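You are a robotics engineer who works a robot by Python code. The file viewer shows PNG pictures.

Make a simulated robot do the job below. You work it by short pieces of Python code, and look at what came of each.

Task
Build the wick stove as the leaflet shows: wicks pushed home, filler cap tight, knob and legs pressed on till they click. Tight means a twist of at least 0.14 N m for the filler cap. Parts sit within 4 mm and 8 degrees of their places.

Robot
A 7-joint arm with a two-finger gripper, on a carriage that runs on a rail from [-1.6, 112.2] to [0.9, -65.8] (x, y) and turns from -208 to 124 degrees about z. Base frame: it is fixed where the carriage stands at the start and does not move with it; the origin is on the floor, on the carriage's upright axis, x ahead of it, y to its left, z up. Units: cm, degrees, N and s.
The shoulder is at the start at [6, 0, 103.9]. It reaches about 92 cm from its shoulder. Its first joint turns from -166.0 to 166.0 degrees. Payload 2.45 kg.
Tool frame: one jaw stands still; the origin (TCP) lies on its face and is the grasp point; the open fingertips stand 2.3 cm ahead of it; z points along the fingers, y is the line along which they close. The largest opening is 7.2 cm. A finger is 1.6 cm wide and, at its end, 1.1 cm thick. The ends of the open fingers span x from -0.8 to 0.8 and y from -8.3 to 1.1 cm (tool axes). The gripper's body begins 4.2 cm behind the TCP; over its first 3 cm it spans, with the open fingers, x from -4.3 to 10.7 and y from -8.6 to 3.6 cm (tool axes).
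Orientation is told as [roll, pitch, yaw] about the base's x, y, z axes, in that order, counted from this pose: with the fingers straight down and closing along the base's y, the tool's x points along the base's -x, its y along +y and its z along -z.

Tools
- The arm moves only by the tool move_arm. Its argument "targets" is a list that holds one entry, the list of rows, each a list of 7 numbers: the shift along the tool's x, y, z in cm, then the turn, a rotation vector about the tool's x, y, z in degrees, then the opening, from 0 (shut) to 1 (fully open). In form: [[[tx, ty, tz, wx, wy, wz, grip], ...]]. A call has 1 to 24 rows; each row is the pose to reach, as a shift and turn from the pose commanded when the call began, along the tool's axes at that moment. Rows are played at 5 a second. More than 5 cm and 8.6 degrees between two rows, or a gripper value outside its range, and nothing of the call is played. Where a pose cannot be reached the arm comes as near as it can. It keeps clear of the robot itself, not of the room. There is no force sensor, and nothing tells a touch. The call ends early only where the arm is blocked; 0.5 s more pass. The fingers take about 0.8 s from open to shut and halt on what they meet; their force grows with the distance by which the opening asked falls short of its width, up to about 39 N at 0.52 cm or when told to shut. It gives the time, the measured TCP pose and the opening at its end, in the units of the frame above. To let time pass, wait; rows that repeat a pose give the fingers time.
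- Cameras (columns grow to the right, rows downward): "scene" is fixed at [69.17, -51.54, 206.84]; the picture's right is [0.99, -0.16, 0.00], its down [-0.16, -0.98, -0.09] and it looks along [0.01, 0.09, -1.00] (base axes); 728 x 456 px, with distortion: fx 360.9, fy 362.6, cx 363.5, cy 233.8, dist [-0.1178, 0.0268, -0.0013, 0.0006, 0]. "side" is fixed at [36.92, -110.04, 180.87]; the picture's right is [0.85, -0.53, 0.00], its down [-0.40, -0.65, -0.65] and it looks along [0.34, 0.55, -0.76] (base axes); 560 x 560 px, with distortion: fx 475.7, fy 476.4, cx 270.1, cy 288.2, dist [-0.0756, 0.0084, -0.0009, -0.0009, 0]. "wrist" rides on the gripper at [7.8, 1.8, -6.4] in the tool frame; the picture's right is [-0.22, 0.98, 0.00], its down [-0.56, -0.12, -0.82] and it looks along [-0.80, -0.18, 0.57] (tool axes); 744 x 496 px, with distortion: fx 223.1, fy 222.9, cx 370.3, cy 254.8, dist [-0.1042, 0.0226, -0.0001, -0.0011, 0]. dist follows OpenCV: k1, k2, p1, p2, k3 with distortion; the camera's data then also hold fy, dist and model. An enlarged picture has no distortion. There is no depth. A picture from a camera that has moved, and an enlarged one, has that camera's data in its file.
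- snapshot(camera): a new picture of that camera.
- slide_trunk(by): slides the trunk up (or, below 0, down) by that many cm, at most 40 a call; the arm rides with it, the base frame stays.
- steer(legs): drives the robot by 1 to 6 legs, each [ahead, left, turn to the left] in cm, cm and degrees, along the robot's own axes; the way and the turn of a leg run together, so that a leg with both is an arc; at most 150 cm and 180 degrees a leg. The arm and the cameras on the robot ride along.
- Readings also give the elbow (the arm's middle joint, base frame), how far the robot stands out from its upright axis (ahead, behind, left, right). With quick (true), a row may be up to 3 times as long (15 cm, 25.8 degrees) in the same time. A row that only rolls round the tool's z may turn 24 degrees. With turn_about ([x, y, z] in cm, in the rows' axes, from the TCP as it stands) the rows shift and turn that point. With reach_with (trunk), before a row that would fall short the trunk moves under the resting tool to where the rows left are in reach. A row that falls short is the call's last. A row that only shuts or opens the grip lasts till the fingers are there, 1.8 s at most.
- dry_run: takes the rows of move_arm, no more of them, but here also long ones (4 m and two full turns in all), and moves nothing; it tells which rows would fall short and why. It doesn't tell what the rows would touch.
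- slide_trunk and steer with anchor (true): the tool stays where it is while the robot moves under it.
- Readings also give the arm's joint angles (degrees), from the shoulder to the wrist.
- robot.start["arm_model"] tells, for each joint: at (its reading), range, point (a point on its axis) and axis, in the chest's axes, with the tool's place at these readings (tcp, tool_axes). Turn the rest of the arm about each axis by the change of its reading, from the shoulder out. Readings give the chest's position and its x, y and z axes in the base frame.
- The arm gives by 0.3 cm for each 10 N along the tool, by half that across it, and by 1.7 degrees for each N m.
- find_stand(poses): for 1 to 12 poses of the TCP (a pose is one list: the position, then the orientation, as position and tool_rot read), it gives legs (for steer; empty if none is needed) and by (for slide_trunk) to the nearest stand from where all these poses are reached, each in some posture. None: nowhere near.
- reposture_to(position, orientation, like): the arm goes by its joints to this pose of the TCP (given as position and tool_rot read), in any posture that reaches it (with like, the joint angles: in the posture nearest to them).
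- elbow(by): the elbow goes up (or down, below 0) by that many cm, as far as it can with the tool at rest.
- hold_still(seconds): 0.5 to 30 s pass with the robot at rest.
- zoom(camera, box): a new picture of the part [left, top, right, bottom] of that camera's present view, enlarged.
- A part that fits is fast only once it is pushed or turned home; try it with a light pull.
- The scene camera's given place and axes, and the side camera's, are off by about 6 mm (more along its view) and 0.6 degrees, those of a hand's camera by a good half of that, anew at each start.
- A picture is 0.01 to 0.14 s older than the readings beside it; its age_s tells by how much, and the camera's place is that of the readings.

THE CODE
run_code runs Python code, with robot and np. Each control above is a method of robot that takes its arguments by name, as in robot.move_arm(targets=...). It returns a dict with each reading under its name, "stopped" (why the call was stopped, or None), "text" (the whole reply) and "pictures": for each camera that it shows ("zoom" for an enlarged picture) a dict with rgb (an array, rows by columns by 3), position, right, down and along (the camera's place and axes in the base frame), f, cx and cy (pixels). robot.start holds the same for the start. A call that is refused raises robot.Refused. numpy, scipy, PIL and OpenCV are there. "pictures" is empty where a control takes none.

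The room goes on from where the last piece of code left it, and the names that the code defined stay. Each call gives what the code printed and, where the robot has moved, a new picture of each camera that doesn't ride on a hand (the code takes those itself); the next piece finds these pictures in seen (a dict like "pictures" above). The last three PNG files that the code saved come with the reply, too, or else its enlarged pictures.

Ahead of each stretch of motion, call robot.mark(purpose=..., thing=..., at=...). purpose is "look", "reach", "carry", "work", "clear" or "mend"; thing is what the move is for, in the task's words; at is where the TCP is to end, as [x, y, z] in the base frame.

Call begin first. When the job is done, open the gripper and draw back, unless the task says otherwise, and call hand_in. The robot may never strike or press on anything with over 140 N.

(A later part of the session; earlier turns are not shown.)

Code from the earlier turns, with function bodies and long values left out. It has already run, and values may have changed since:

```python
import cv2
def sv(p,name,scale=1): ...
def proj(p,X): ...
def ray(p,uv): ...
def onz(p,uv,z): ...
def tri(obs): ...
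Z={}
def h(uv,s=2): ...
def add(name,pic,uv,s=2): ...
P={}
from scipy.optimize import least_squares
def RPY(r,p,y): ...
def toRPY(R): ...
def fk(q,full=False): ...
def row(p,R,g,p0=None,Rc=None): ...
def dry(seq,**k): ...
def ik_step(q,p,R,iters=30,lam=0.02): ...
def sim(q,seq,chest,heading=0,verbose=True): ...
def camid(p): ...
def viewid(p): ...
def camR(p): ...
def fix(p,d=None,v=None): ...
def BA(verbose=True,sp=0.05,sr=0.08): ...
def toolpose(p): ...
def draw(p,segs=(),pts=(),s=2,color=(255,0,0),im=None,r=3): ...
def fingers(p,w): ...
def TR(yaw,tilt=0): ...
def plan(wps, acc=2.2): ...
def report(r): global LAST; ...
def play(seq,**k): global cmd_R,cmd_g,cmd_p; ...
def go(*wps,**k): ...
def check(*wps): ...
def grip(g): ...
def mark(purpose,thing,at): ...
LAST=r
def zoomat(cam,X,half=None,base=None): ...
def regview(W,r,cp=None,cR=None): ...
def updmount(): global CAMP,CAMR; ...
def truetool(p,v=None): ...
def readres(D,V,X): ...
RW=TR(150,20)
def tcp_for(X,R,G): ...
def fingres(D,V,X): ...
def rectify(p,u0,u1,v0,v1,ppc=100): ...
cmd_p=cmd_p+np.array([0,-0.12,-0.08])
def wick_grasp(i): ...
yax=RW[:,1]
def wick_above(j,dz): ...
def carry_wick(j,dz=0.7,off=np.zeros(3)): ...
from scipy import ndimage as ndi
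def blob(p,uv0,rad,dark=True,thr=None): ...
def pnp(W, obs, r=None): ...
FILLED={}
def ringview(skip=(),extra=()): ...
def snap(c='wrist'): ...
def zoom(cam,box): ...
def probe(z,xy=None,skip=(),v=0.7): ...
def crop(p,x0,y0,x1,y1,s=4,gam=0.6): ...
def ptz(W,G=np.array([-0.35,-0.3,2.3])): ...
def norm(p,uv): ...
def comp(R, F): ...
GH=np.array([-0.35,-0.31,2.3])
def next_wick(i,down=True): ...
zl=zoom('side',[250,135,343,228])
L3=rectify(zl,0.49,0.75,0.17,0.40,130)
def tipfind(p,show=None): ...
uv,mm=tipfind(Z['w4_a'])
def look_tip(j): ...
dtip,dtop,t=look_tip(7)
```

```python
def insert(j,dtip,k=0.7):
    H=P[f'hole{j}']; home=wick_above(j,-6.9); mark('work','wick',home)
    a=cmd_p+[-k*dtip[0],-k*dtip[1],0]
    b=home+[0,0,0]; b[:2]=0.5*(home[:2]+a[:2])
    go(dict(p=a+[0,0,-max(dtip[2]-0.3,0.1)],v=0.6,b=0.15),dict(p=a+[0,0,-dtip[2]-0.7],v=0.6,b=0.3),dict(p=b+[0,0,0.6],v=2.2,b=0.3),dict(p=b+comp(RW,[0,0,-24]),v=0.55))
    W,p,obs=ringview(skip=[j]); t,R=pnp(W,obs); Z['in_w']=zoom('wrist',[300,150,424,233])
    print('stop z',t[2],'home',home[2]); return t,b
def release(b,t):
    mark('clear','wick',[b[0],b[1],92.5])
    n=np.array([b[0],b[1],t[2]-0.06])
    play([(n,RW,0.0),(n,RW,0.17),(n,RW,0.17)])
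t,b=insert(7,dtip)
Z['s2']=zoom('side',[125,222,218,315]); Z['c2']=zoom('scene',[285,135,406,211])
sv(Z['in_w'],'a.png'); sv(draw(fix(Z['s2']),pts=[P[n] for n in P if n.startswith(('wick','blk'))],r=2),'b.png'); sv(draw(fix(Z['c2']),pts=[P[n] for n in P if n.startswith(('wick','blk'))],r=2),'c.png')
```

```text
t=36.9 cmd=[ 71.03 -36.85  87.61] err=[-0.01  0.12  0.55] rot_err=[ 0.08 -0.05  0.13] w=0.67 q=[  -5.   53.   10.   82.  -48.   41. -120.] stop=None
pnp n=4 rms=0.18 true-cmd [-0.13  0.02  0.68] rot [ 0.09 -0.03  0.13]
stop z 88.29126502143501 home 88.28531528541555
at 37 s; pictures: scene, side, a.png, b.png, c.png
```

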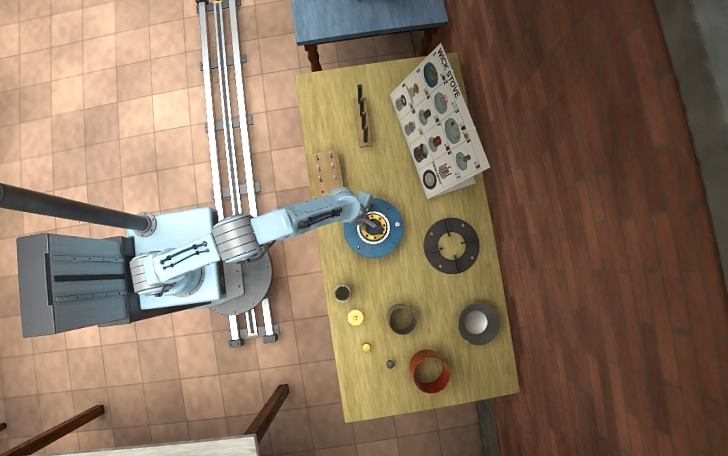

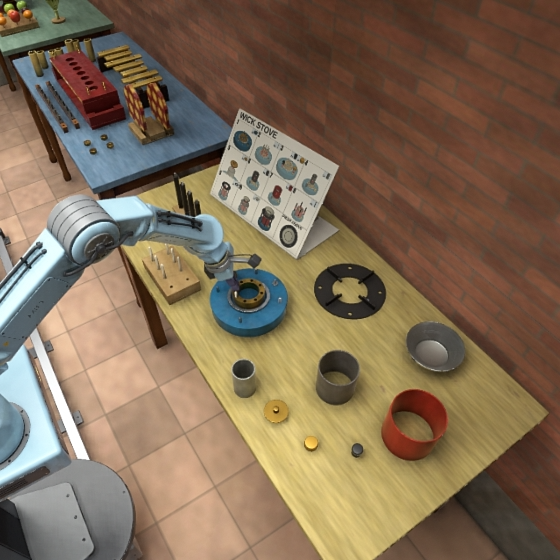

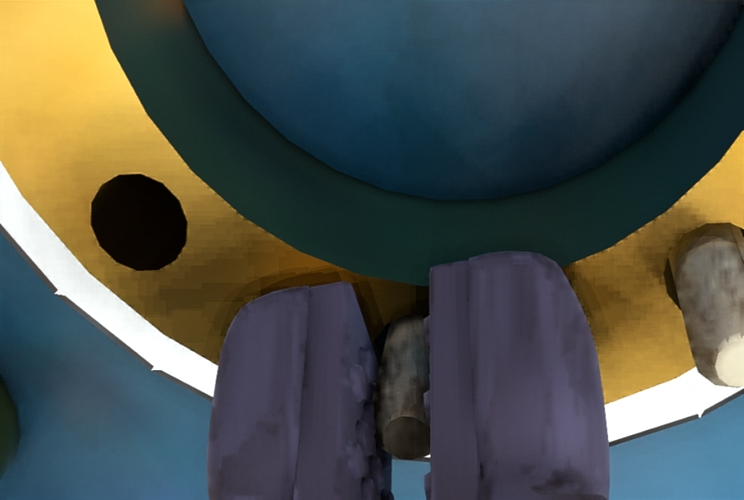

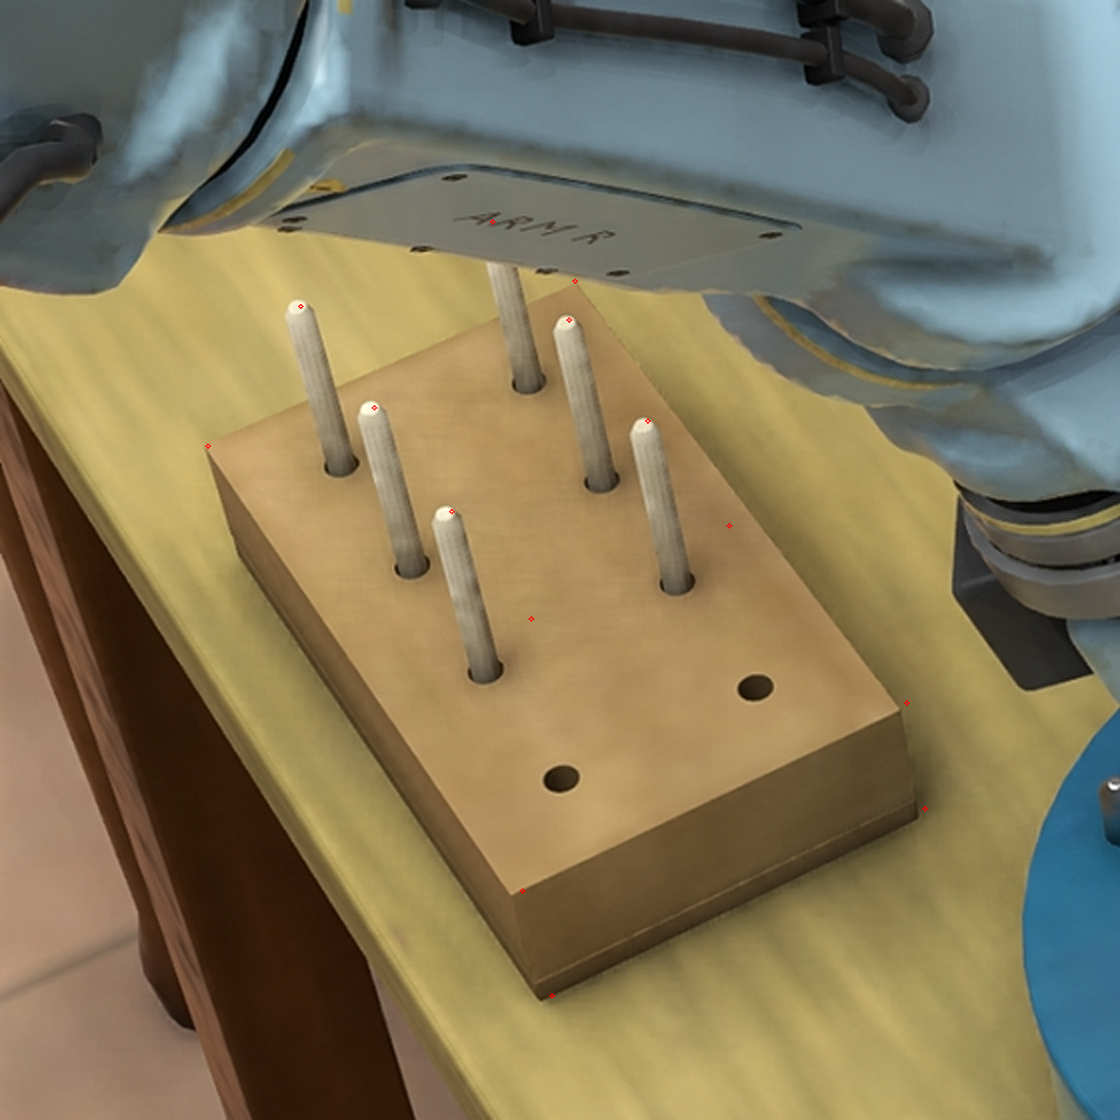

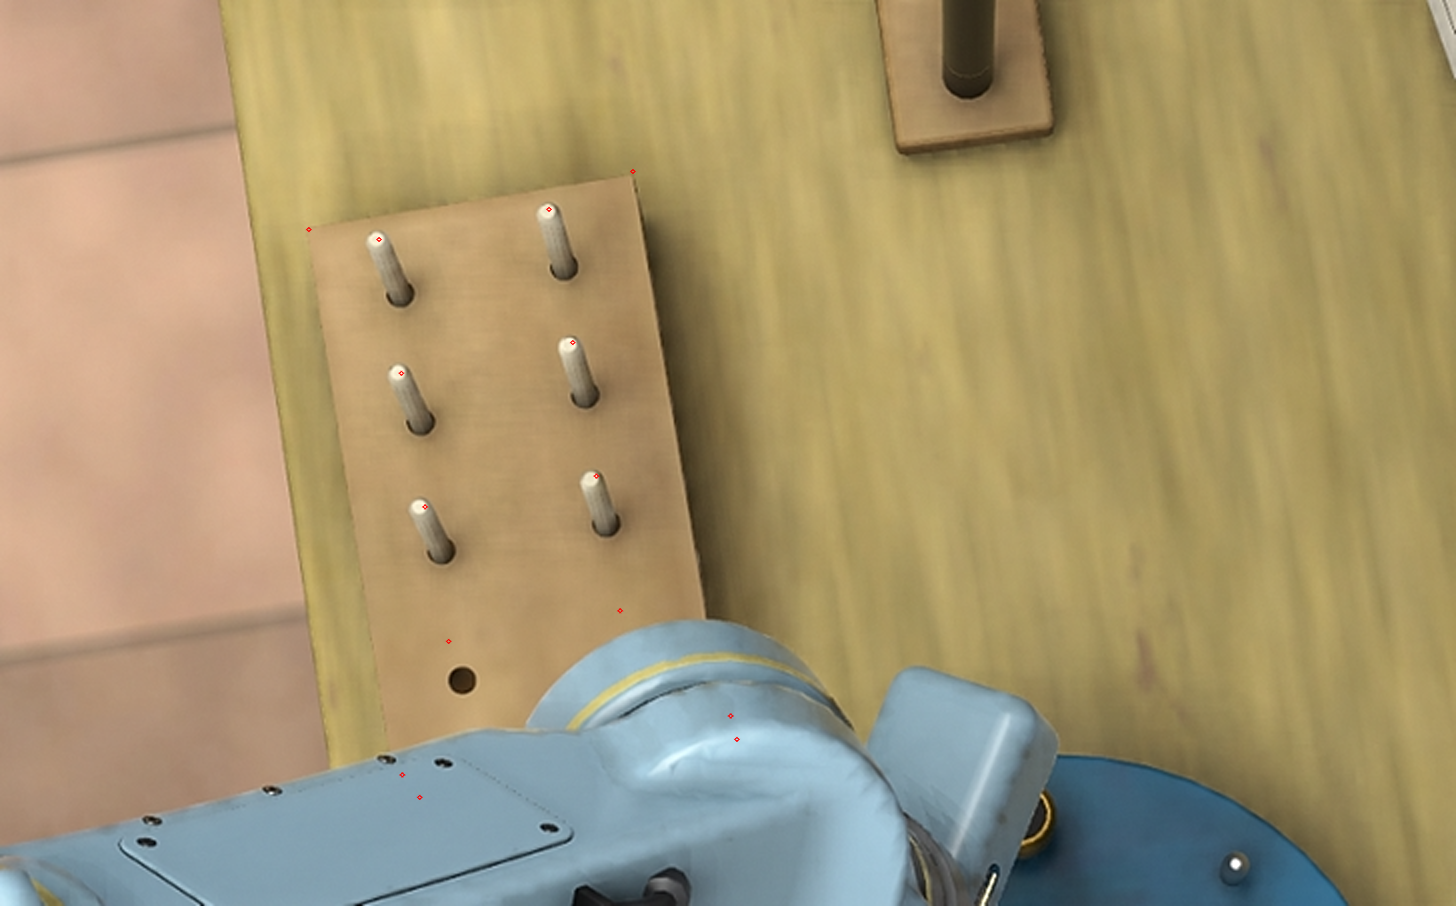

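```python
P0={k:v.copy() for k,v in P.items()}
def bright(p,uv,r=9):
    g=cv2.GaussianBlur(p['rgb'][...,2].astype(np.float32),(0,0),0.7); x0,y0=np.round(uv).astype(int)
    s=g[y0-r:y0+r+1,x0-r:x0+r+1]; m=s>s.max()-0.16*(s.max()-np.median(s))
    yy,xx=np.nonzero(m); return np.array([xx.mean()+x0-r,yy.mean()+y0-r]),m.sum(),s.max()
def update_wick(i):
    n=f'wick{i}'; out=[]
    for cam,box,k0 in [('side',[125,222,218,315],'side_wick'),('scene',[285,135,406,211],'scene_wick')]:
        z=zoom(cam,box); q=fix(z)
        a,na,ma=bright(Z[k0],proj(q,P0[n])[0]); b,nb,mb=bright(z,proj(q,P[n])[0])
        d=onz(q,b,P0[n][2])[0]-onz(q,a,P0[n][2])[0]
        ok=0.4<nb/na<2.5 and abs(mb-ma)<45 and np.linalg.norm(d)<0.7; print(cam,d,na,nb,int(ma),int(mb),ok)
        if ok: out.append(d)
    if out: P[n]=P0[n]+np.mean(out,0)
def next_wick(i):
    tg=wick_grasp(i); mark('reach','wick',tg)
    a=cmd_p+0.18*yax
    go(dict(p=a+[0,0,0.3],v=0.6,b=0.2),dict(p=a+[0,0,4.4],v=3.0,b=1.6),dict(p=tg+[0,0,4.4]+0.3*yax,g=0.23,b=1.5),dict(p=tg+[0,0,0.9]+0.25*yax,v=1.6,b=0.4),dict(p=tg,v=0.6))
    W=snap(); Z['g_a']=zoom('wrist',[300,150,424,233])
update_wick(2)
FILLED[7]=True; release(b,t); next_wick(2); sv(Z['g_a'],'a.png',1.5)
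```

```text
side [-0.13  0.02 -0.  ] 35 29 229 218 True
scene [-0.12  0.02  0.  ] 27 24 229 217 True
t=37.8 cmd=[ 70.93 -36.79  88.23] err=[-0.04  0.04  0.09] rot_err=[ 0.08 -0.05  0.03] w=1.2 q=[  -6.   53.   10.   83.  -48.   40. -120.] stop=None
t=40.7 cmd=[ 57.46 -20.19  88.33] err=[-0.14  0.08  0.12] rot_err=[ 0.11 -0.18  0.17] w=1.61 q=[-28.  46.   6.  99. -53.  38. -92.] stop=None
at 41 s; pictures: scene, side, a.png
```

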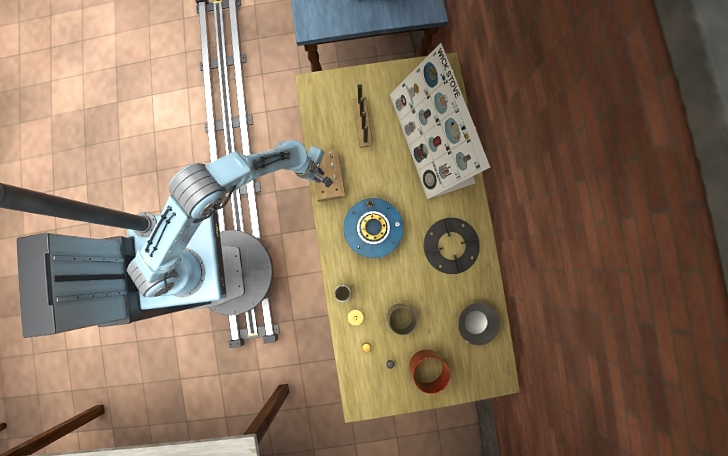

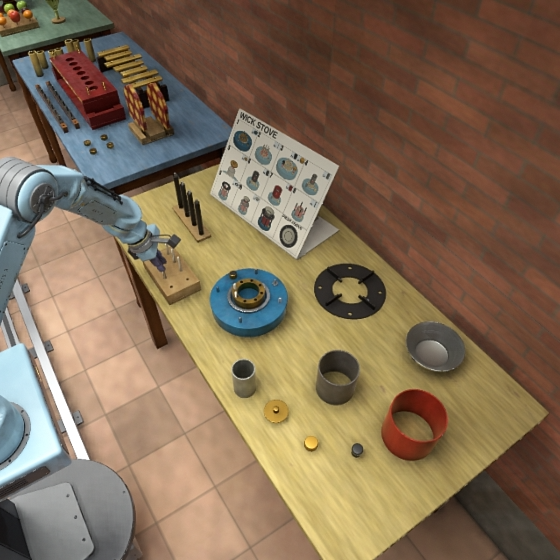

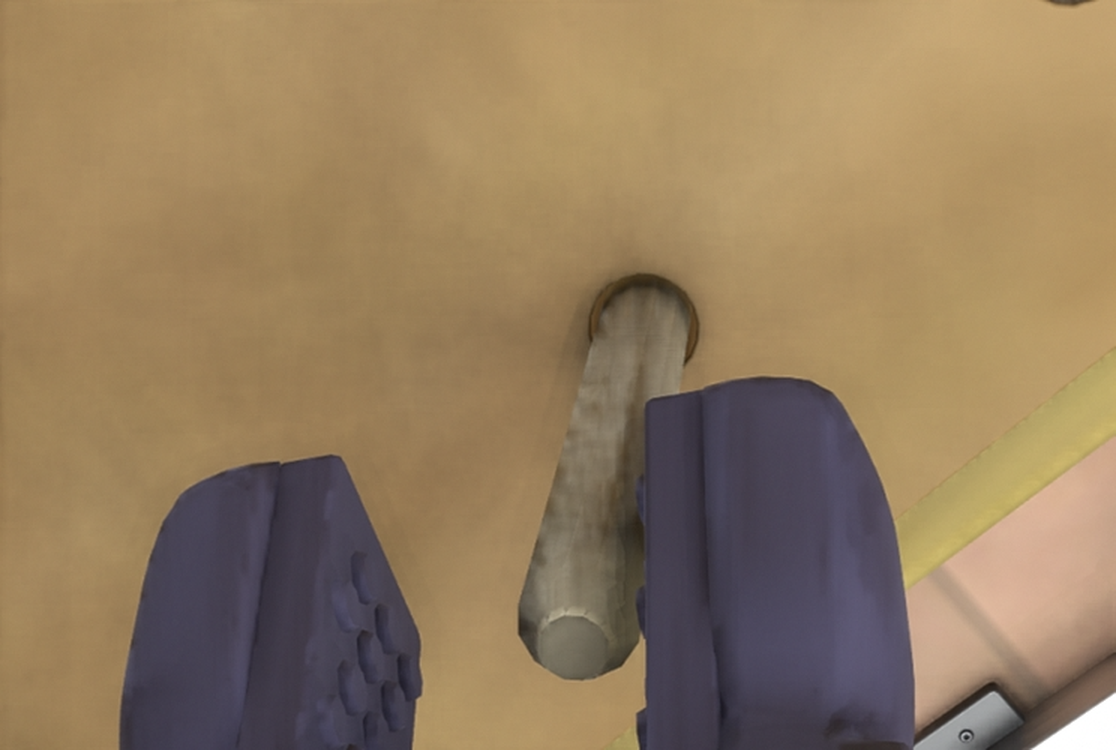

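```python
def close_wick(shift):
    n=cmd_p-shift*yax
    play([(n,RW,0.13),(n,RW,0.0)])
    W=snap(); Z['g_b']=zoom('wrist',[300,150,424,233])
def carry_wick(j,dz=0.55):
    tg=wick_above(j,dz)+[0.08,0.0,0]; mark('carry','wick',tg)
    top=cmd_p[2]+10.8
    go(dict(p=cmd_p+[0,0,4.0],v=2.0,b=0.3),dict(p=[cmd_p[0],cmd_p[1],top],v=4.0,b=1.8),dict(p=[tg[0],tg[1],top],b=1.2),dict(p=tg,v=1.1))
close_wick(0.12); carry_wick(0); dtip,dtop,t=look_tip(0); sv(Z['g_b'],'b.png')
```

```text
t=41.4 cmd=[ 57.52 -20.09  88.33] err=[-0.06 -0.02  0.02] rot_err=[ 0.11 -0.18  0.17] w=0.69 q=[-28.  46.   6.  99. -53.  38. -92.] stop=None
t=44.5 cmd=[ 73.47 -35.7   95.74] err=[0.06 0.1  0.2 ] rot_err=[ 0.03 -0.13  0.23] w=0.69 q=[  -5.   50.   12.   73.  -46.   54. -132.] stop=None
pnp n=5 rms=0.16 true-cmd [-0.    0.01  0.06] rot [ 0.07 -0.14  0.16]
tip-hole [ 0.11 -0.    0.65] grip-hole [0.08 0.02 8.01] lean [ 0.23 -0.16]
at 44 s; pictures: scene, side, a.png, b.png
```

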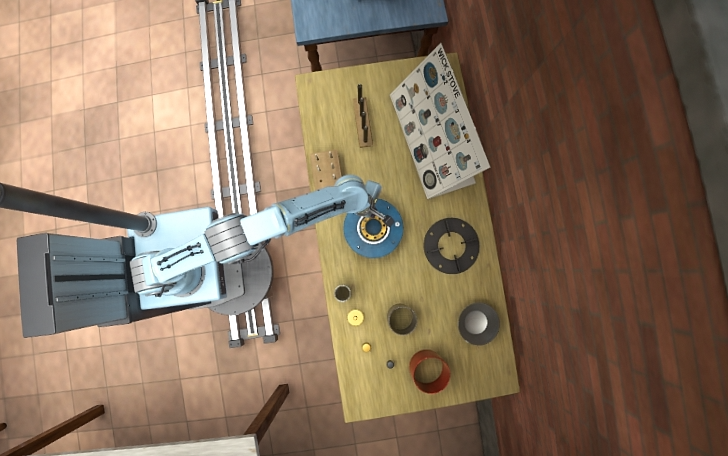

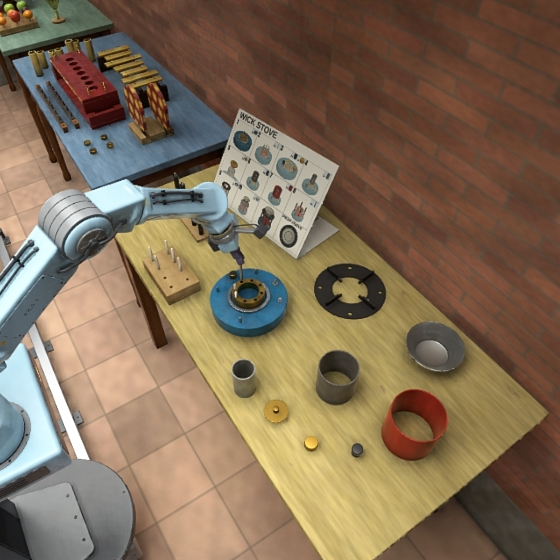

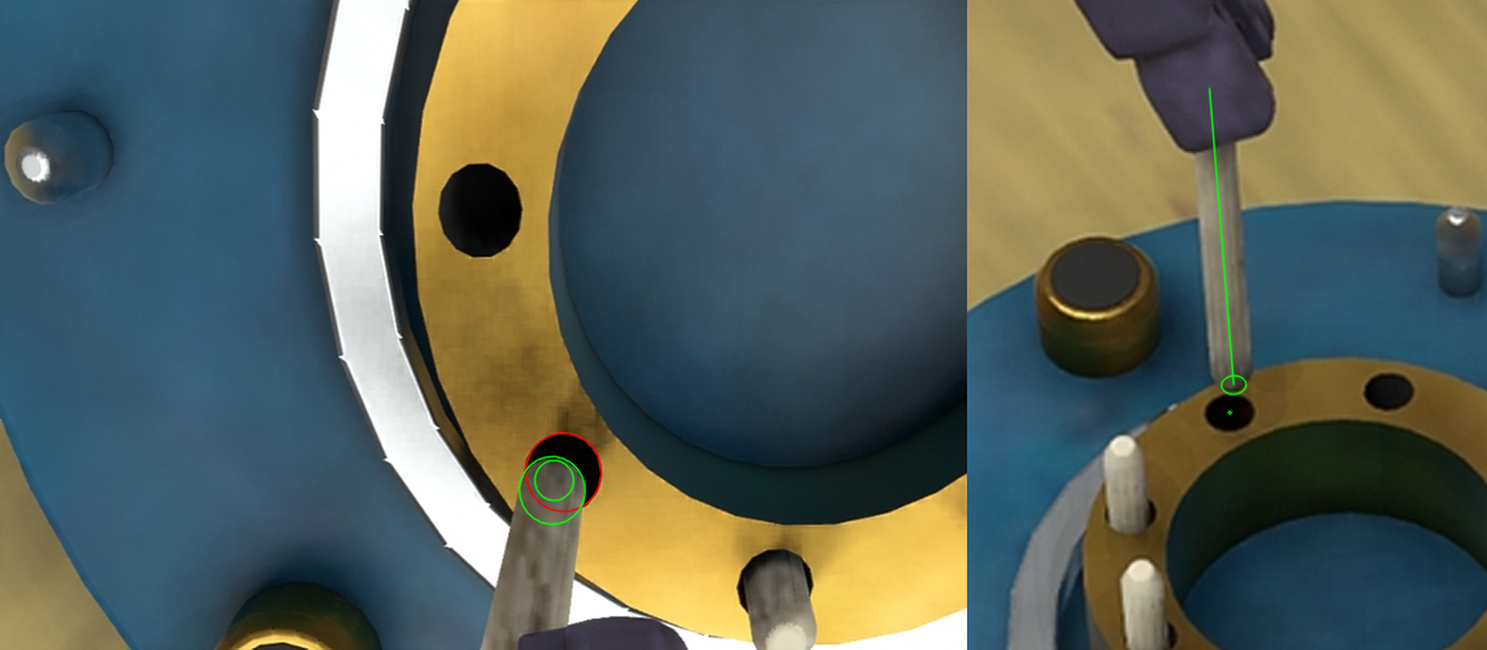

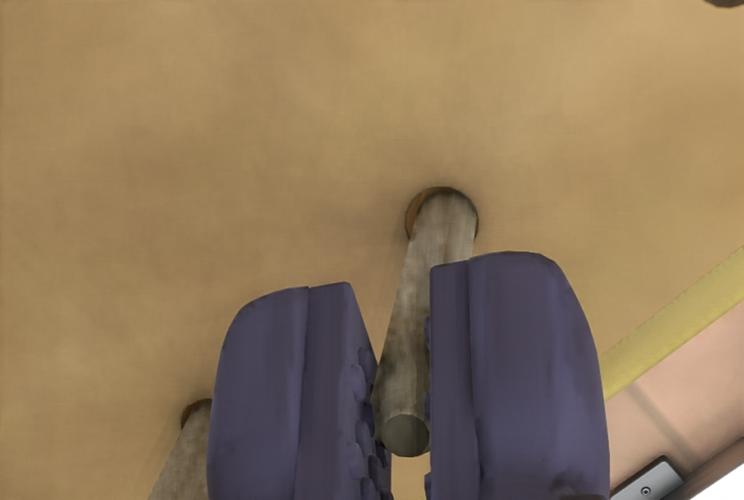

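```python
j=0; home=wick_above(j,-6.9); mark('work','wick',home)
a=cmd_p+[-0.7*dtip[0],-0.7*dtip[1],0]; b=home.copy(); b[:2]=0.5*(home[:2]+a[:2])
r=go(dict(p=a+[0,0,-0.35],v=0.6,b=0.15),dict(p=a+[0,0,-1.3],v=0.6,b=0.3),dict(p=a+[0,0,-3.3],v=1.2))
lag=r['position'][2]-cmd_p[2]
if lag<0.35:
    go(dict(p=b+[0,0,0.6],v=2.2,b=0.3),dict(p=b+comp(RW,[0,0,-24]),v=0.55))
W,p,obs=ringview(skip=[j]); t,R=pnp(W,obs); print(t[2]); sv(zoom('wrist',[300,150,424,233]),'a.png')
update_wick(6)
```

```text
t=45.6 cmd=[ 73.39 -35.7   92.44] err=[ 0.09  0.09 -0.13] rot_err=[ 0.11 -0.18  0.17] w=0.69 q=[  -6.   53.   12.   74.  -47.   50. -128.] stop=None
t=46.9 cmd=[ 73.49 -35.76  87.61] err=[0.06 0.11 0.67] rot_err=[ 0.09 -0.4   0.1 ] w=0.69 q=[  -6.   56.   10.   75.  -48.   45. -124.] stop=None
pnp n=4 rms=0.16 true-cmd [-0.08  0.04  0.7 ] rot [ 0.07 -0.36  0.1 ]
88.30530243940963
side [-0.21 -0.07 -0.  ] 36 37 229 201 True
scene [-0.23 -0.08  0.  ] 29 29 225 210 True
at 47 s; pictures: scene, side, a.png
```

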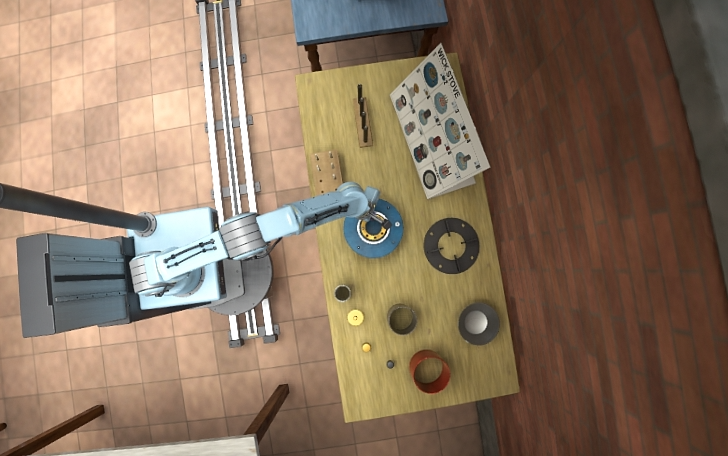

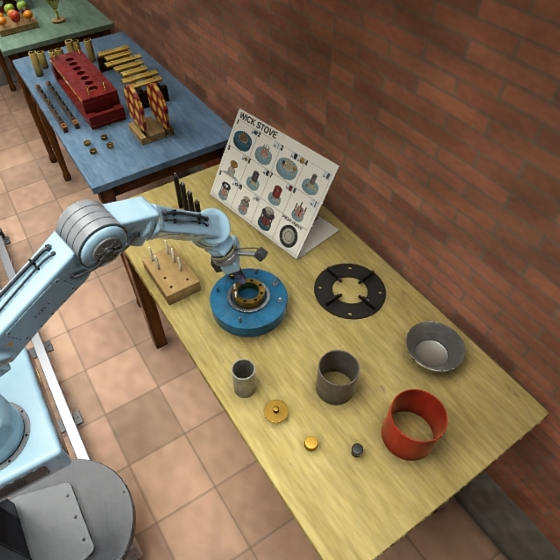

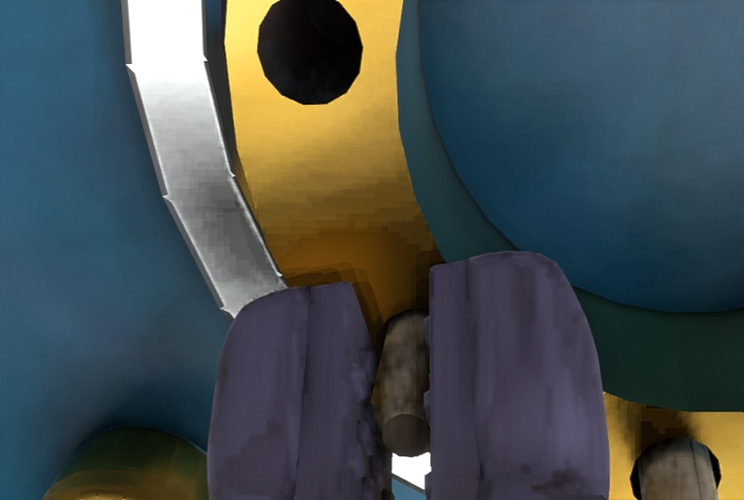

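```python
GW=np.array([-0.35,-0.24,2.3])
FILLED[0]=True; release(b,t); next_wick(6); grip(0.0); W=snap(); Z['g_b']=zoom('wrist',[300,150,424,233])
assert 0.6<LAST['gripper_width']<0.75
carry_wick(1); dtip,dtop,t=look_tip(1); sv(np.hstack([Z['g_a']['rgb'],Z['g_b']['rgb']]),'b.png')
```

```text
t=47.8 cmd=[ 73.39 -35.7   88.25] err=[0.19 0.06 0.04] rot_err=[0.1  0.17 0.  ] w=1.19 q=[  -6.   56.   11.   75.  -47.   46. -125.] stop=None
t=50.3 cmd=[ 62.4  -19.99  88.33] err=[ 0.01  0.15 -0.04] rot_err=[-0.03  0.13  0.07] w=1.67 q=[ -25.   50.    7.   88.  -50.   44. -102.] stop=None
t=51.1 cmd=[ 62.4  -19.99  88.33] err=[ 0.01  0.12 -0.03] rot_err=[-0.03  0.13  0.07] w=0.66 q=[ -25.   50.    7.   88.  -50.   44. -102.] stop=None
t=54.3 cmd=[ 76.01 -36.73  95.74] err=[ 0.01  0.17 -0.06] rot_err=[-0.03  0.13  0.07] w=0.66 q=[  -5.   54.   11.   66.  -45.   58. -138.] stop=None
pnp n=4 rms=0.15 true-cmd [-0.06 -0.03  0.02] rot [0.05 0.11 0.1 ]
tip-hole [ 0.13 -0.16  0.61] grip-hole [ 0.02 -0.03  7.97] lean [ 0.91 -1.03]
at 54 s; pictures: scene, side, a.png, b.png
```

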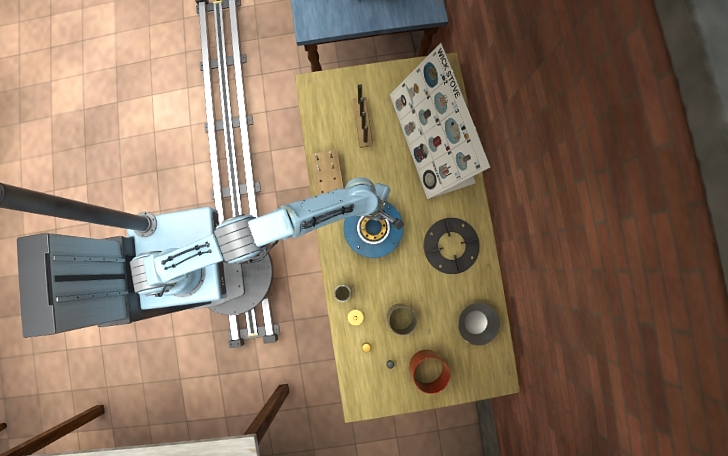

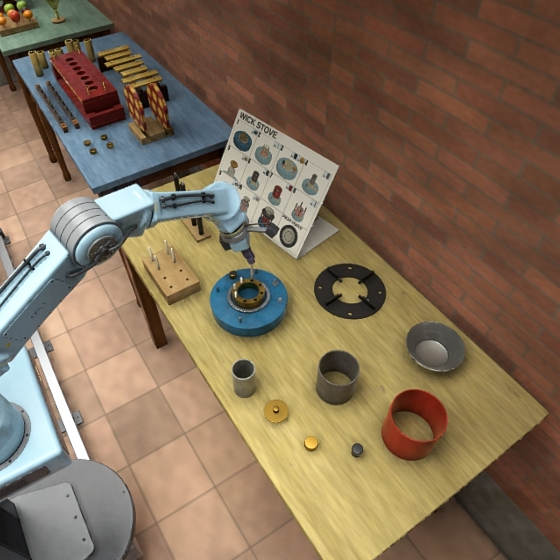

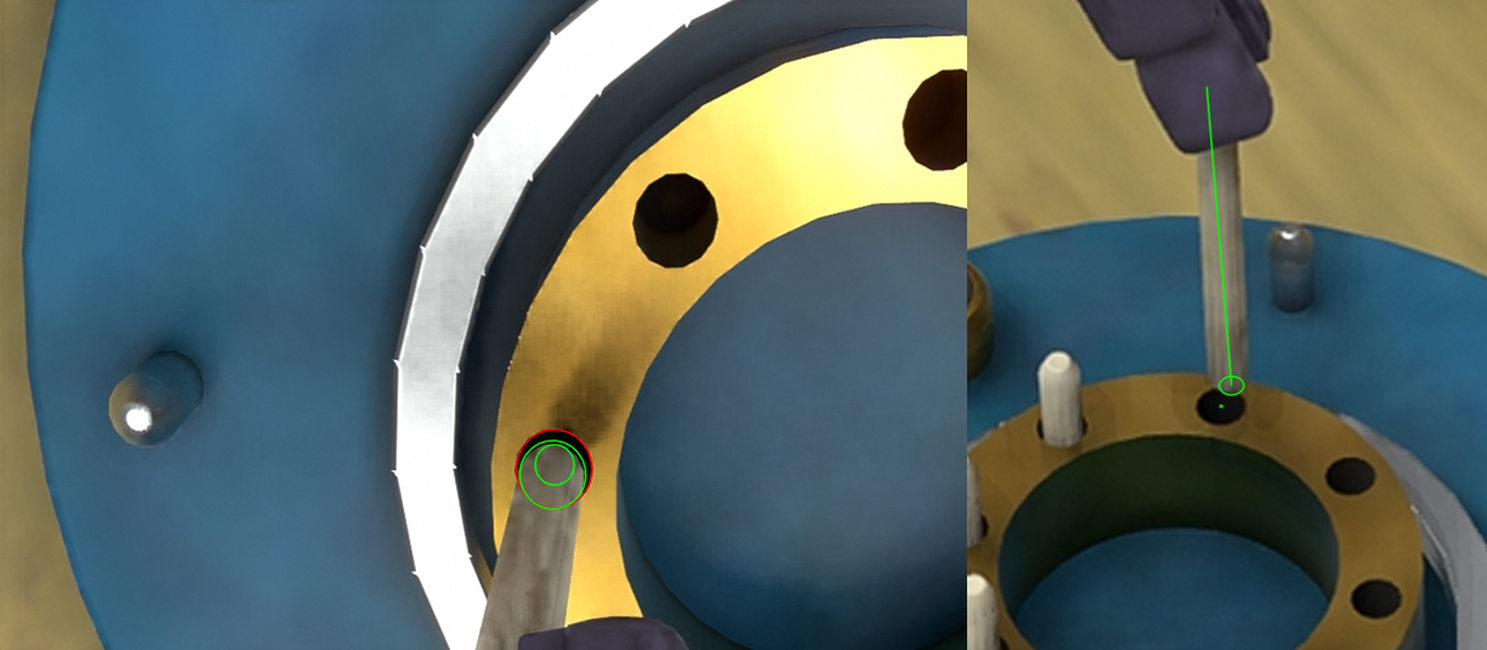

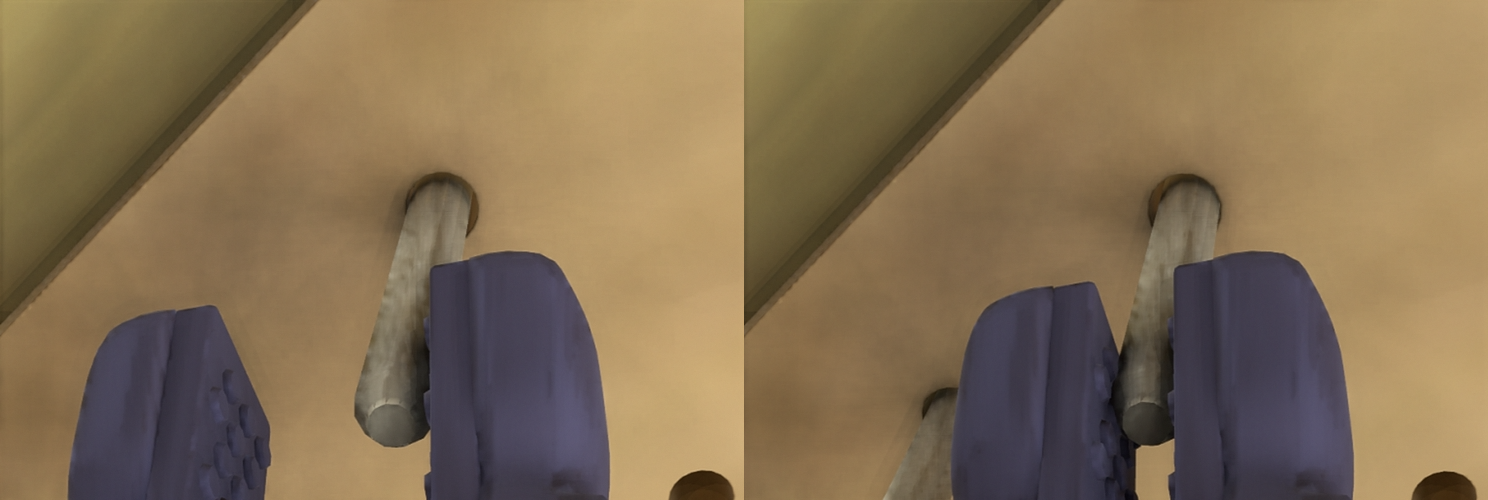

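```python
def insert(j,dtip,k=0.8):
    home=wick_above(j,-6.9); mark('work','wick',home)
    a=cmd_p+[-k*dtip[0],-k*dtip[1],0]
    b=home.copy(); b[:2]=0.2*home[:2]+0.8*a[:2]
    go(dict(p=a+[0,0,-max(dtip[2]-0.3,0.1)],v=0.4,b=0.1),dict(p=a+[0,0,-dtip[2]-0.6],v=0.5,b=0.3),dict(p=b+[0,0,0.6],v=2.2,b=0.3),dict(p=b+comp(RW,[0,0,-24]),v=0.55))
    W,p,obs=ringview(skip=[j]); t,R=pnp(W,obs); Z['in_w']=zoom('wrist',[300,150,424,233])
    print('stop z',t[2],'home',home[2]); return t,b
t,b=insert(1,dtip); sv(Z['in_w'],'a.png'); update_wick(1)
```

```text
t=56.3 cmd=[ 76.01 -36.69  87.61] err=[-0.06  0.07  0.65] rot_err=[0.02 0.22 0.07] w=0.66 q=[  -6.   60.   10.   67.  -45.   49. -131.] stop=None
pnp n=3 rms=0.14 true-cmd [-0.09  0.01  0.7 ] rot [0.09 0.17 0.09]
stop z 88.3075243764781 home 88.2856456055503
side [-0.13  0.02 -0.  ] 32 30 233 224 True
scene [-0.13  0.02  0.  ] 29 25 225 224 True
at 56 s; pictures: scene, side, a.png
```

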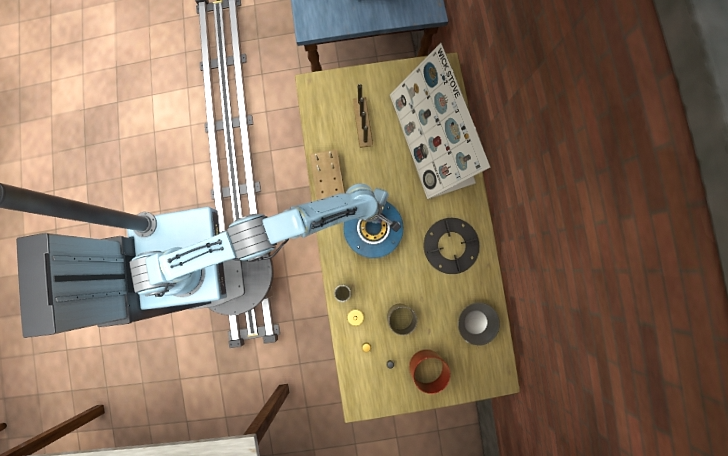

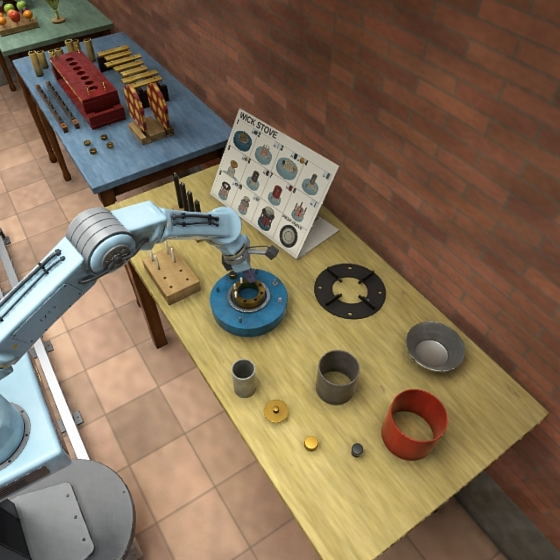

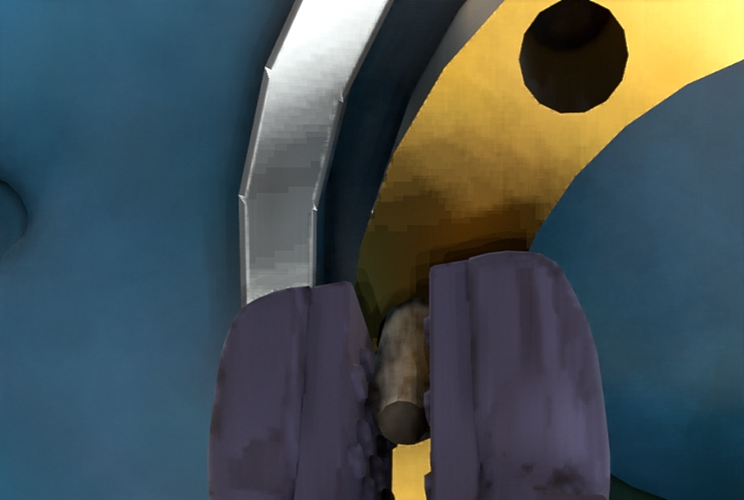

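```python
def circ(c,r,n=41): a=np.linspace(0,2*np.pi,n); return np.array(c,float)+np.stack([r*np.cos(a),r*np.sin(a),0*a],1)
def samp(p,uv): return np.stack([ndi.map_coordinates(p['rgb'][...,c].astype(np.float32),[uv[:,1],uv[:,0]],order=1,mode='nearest') for c in range(3)],1)
def holefit(q,H):
    pts=[]; rr=np.linspace(0.15,0.7,56)
    for a in np.linspace(0,2*np.pi,72,endpoint=False):
        X=H+np.outer(rr,[np.cos(a),np.sin(a),0]); c=samp(q,proj(q,X))
        gold=(c[:,0]>75)&(c[:,2]<0.5*c[:,0]); k=np.argmax(gold)
        if gold.any() and k>3 and c[k-4,0]<48 and gold[k:k+4].all(): pts.append(X[k,:2]-0.005*np.array([np.cos(a),np.sin(a)]))
    pts=np.array(pts)
    if len(pts)<12: print('holefit: too few',len(pts)); return H
    s=least_squares(lambda c:np.linalg.norm(pts-c,axis=1)-0.422,H[:2],loss='soft_l1',f_scale=0.01)
    print('holefit',len(pts),s.x-H[:2],np.std(s.fun).round(3)); return np.r_[s.x,H[2]]
def look_tip(j):
    W,p,obs=ringview(skip=[j]); t,R=pnp(W,obs)
    z=zoom('wrist',[305,112,429,195]); uv,mm=tipfind(z); q=fix(z)
    X=onz(q,uv,t[2]-9.64)[0]; H0=P[f'hole{j}']; H=holefit(q,H0)
    s=zoomat('side',H+[0,0,2]); Z['lt_w']=z; Z['lt_s']=s
    im=draw(q,segs=[circ(H,0.425)],s=1); im=draw(q,segs=[circ(X,0.21),circ(X+[0,0,0.4],0.35)],s=1,im=im,color=(0,255,0))
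    X2=X+H0-H
    i2=draw(fix(s),segs=[circ(X2,0.21),np.array([X2,X2+[0,0,7]])],pts=[H0],s=2,color=(0,255,0),r=1)
    c=(proj(fix(s),X+[0,0,1.5])[0]*2).astype(int); i2=i2[c[1]-250:c[1]+250,c[0]-200:c[0]+200]
    sv(np.hstack([im,i2]),'a.png',1.3)
    top=t+R@GH; print('tip-hole',X-H,'grip-hole',top-H)
    return X-H,top-H,t
def fetch(i,j):
    next_wick(i); grip(0.0); W=snap(); Z['g_b']=zoom('wrist',[300,150,424,233]); sv(np.hstack([Z['g_a']['rgb'],Z['g_b']['rgb']]),'b.png')
    assert 0.6<LAST['gripper_width']<0.75
    carry_wick(j); return look_tip(j)
FILLED[1]=True; release(b,t); dtip,dtop,t=fetch(1,5)
```

```text
t=57.2 cmd=[ 75.91 -36.63  88.25] err=[-0.   -0.02  0.05] rot_err=[-0.03  0.13 -0.03] w=1.22 q=[  -6.   59.   10.   68.  -45.   49. -131.] stop=None
t=60.3 cmd=[ 57.34 -16.13  88.34] err=[-0.07  0.01 -0.13] rot_err=[ 0.16 -0.09  0.07] w=1.59 q=[-32.  48.   5.  94. -49.  42. -94.] stop=None
t=61.0 cmd=[ 57.34 -16.13  88.34] err=[-0.07  0.02 -0.12] rot_err=[ 0.16 -0.09  0.07] w=0.69 q=[-32.  48.   5.  94. -49.  42. -94.] stop=None
t=64.4 cmd=[ 70.94 -41.83  95.74] err=[0.17 0.16 0.03] rot_err=[ 0.16 -0.09  0.07] w=0.69 q=[  -1.   46.    9.   83.  -42.   46. -134.] stop=None
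pnp n=3 rms=0.24 true-cmd [0.09 0.02 0.04] rot [ 0.09 -0.07  0.03]
holefit 44 [ 0.01 -0.  ] 0.005
tip-hole [ 0.17 -0.02  0.63] grip-hole [0.16 0.03 7.99]
at 64 s; pictures: scene, side, b.png, a.png
```

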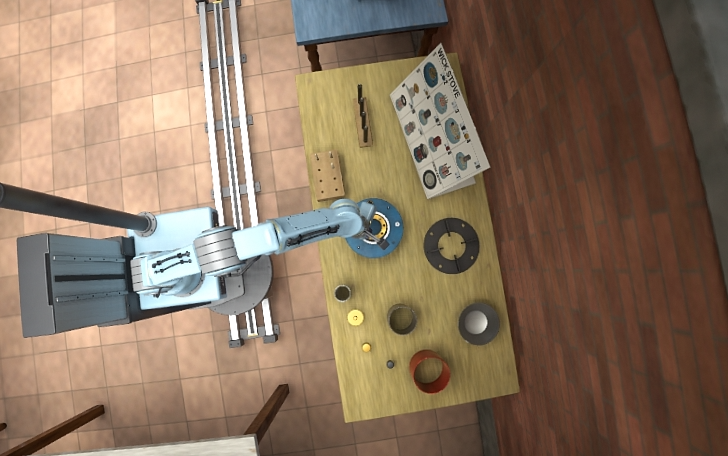

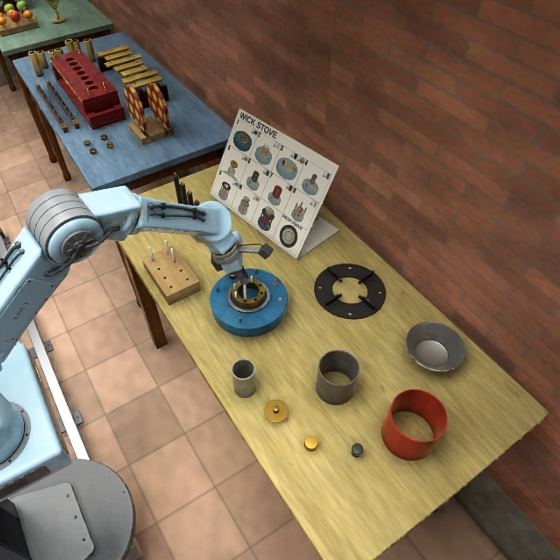

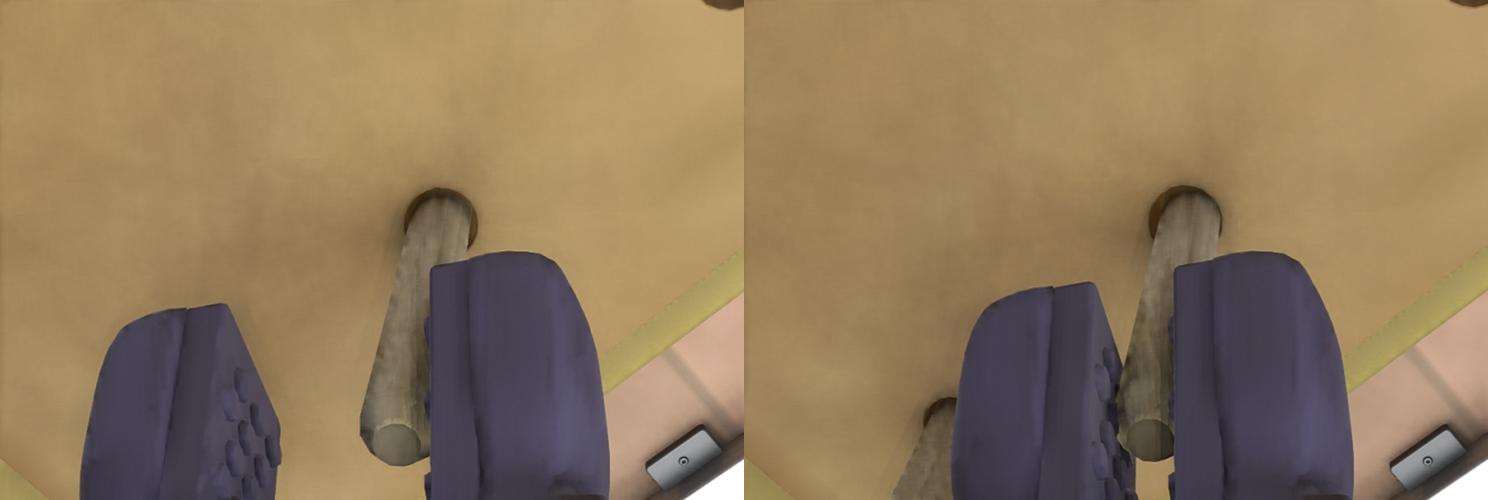

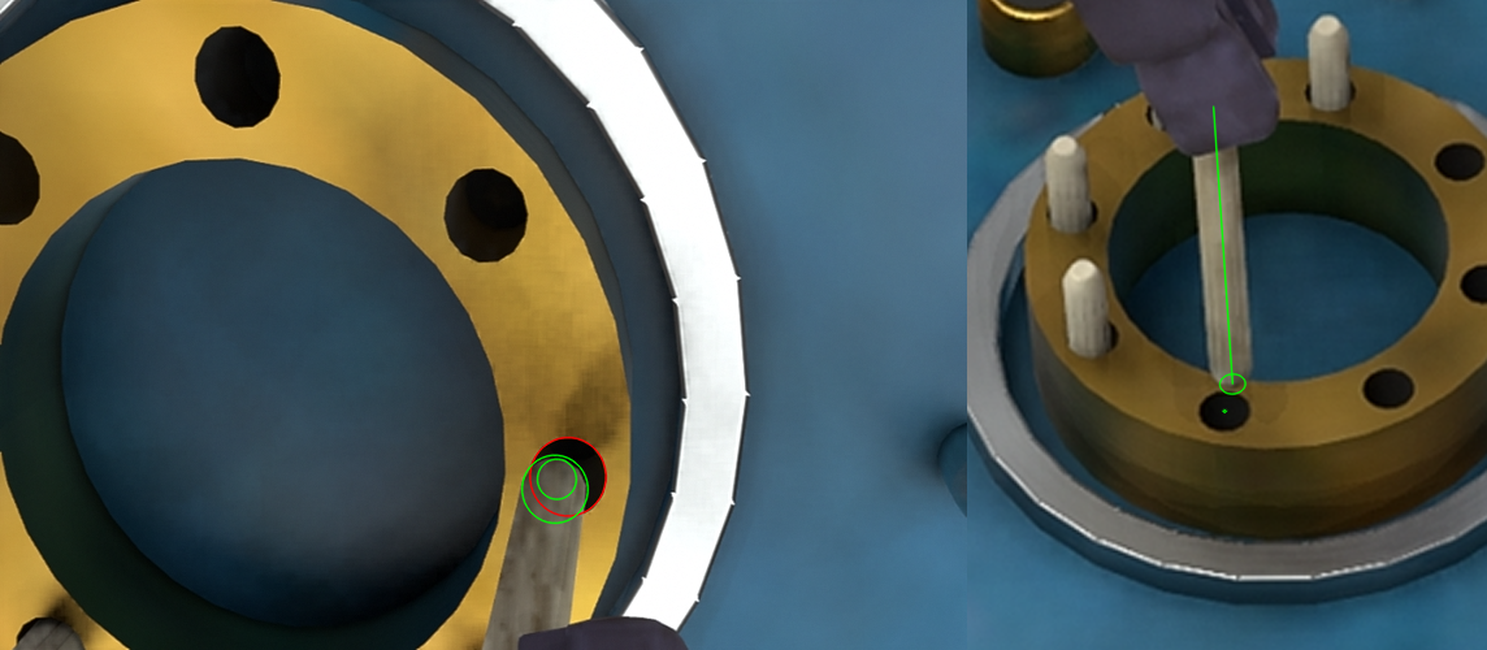

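```python
def carry_wick(j,dz=0.55):
    tg=wick_above(j,dz)+[-0.03,0.04,0]; mark('carry','wick',tg)
    top=cmd_p[2]+10.8
    go(dict(p=cmd_p+[0,0,4.0],v=2.0,b=0.3),dict(p=[cmd_p[0],cmd_p[1],top],v=4.0,b=1.8),dict(p=[tg[0],tg[1],top],b=1.2),dict(p=tg,v=1.1))
t,b=insert(5,dtip,k=0.7); sv(Z['in_w'],'c.png')
assert abs(t[2]-88.29)<0.16
update_wick(5); FILLED[5]=True; release(b,t); dtip,dtop,t=fetch(5,4)
```

```text
t=66.5 cmd=[ 70.93 -41.88  87.61] err=[-0.07  0.18  0.67] rot_err=[ 0.16 -0.09  0.07] w=0.69 q=[  -3.   52.    7.   85.  -43.   36. -126.] stop=None
pnp n=2 rms=0.22 true-cmd [-0.12  0.08  0.64] rot [ 0.12 -0.06  0.07]
stop z 88.24999256898279 home 88.28504413134627
side [0.4  0.42 0.  ] 31 3 230 116 False
scene [-0.14 -0.07  0.  ] 29 30 234 214 True
t=67.4 cmd=[ 70.83 -41.82  88.19] err=[ 0.06  0.05 -0.07] rot_err=[ 0.03 -0.13  0.03] w=1.19 q=[  -3.   52.    6.   85.  -43.   36. -126.] stop=None
t=70.4 cmd=[ 62.33 -16.01  88.33] err=[-0.02  0.06 -0.07] rot_err=[ 0.03 -0.13  0.03] w=1.59 q=[ -30.   52.    4.   83.  -46.   47. -104.] stop=None
t=71.2 cmd=[ 62.33 -16.01  88.33] err=[-0.01  0.05 -0.08] rot_err=[ 0.03 -0.13  0.03] w=0.68 q=[ -30.   52.    4.   83.  -46.   47. -104.] stop=None
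t=74.6 cmd=[ 73.38 -42.84  95.73] err=[-0.02  0.11  0.05] rot_err=[ 0.03 -0.13  0.03] w=0.68 q=[  -0.   48.    9.   77.  -40.   48. -138.] stop=None
pnp n=2 rms=0.24 true-cmd [-0.04  0.02 -0.01] rot [ 0.01 -0.09  0.06]
holefit 48 [0.01 0.01] 0.005
tip-hole [-0.08  0.02  0.58] grip-hole [-0.08  0.06  7.94]
at 75 s; pictures: scene, side, c.png, b.png, a.png
```

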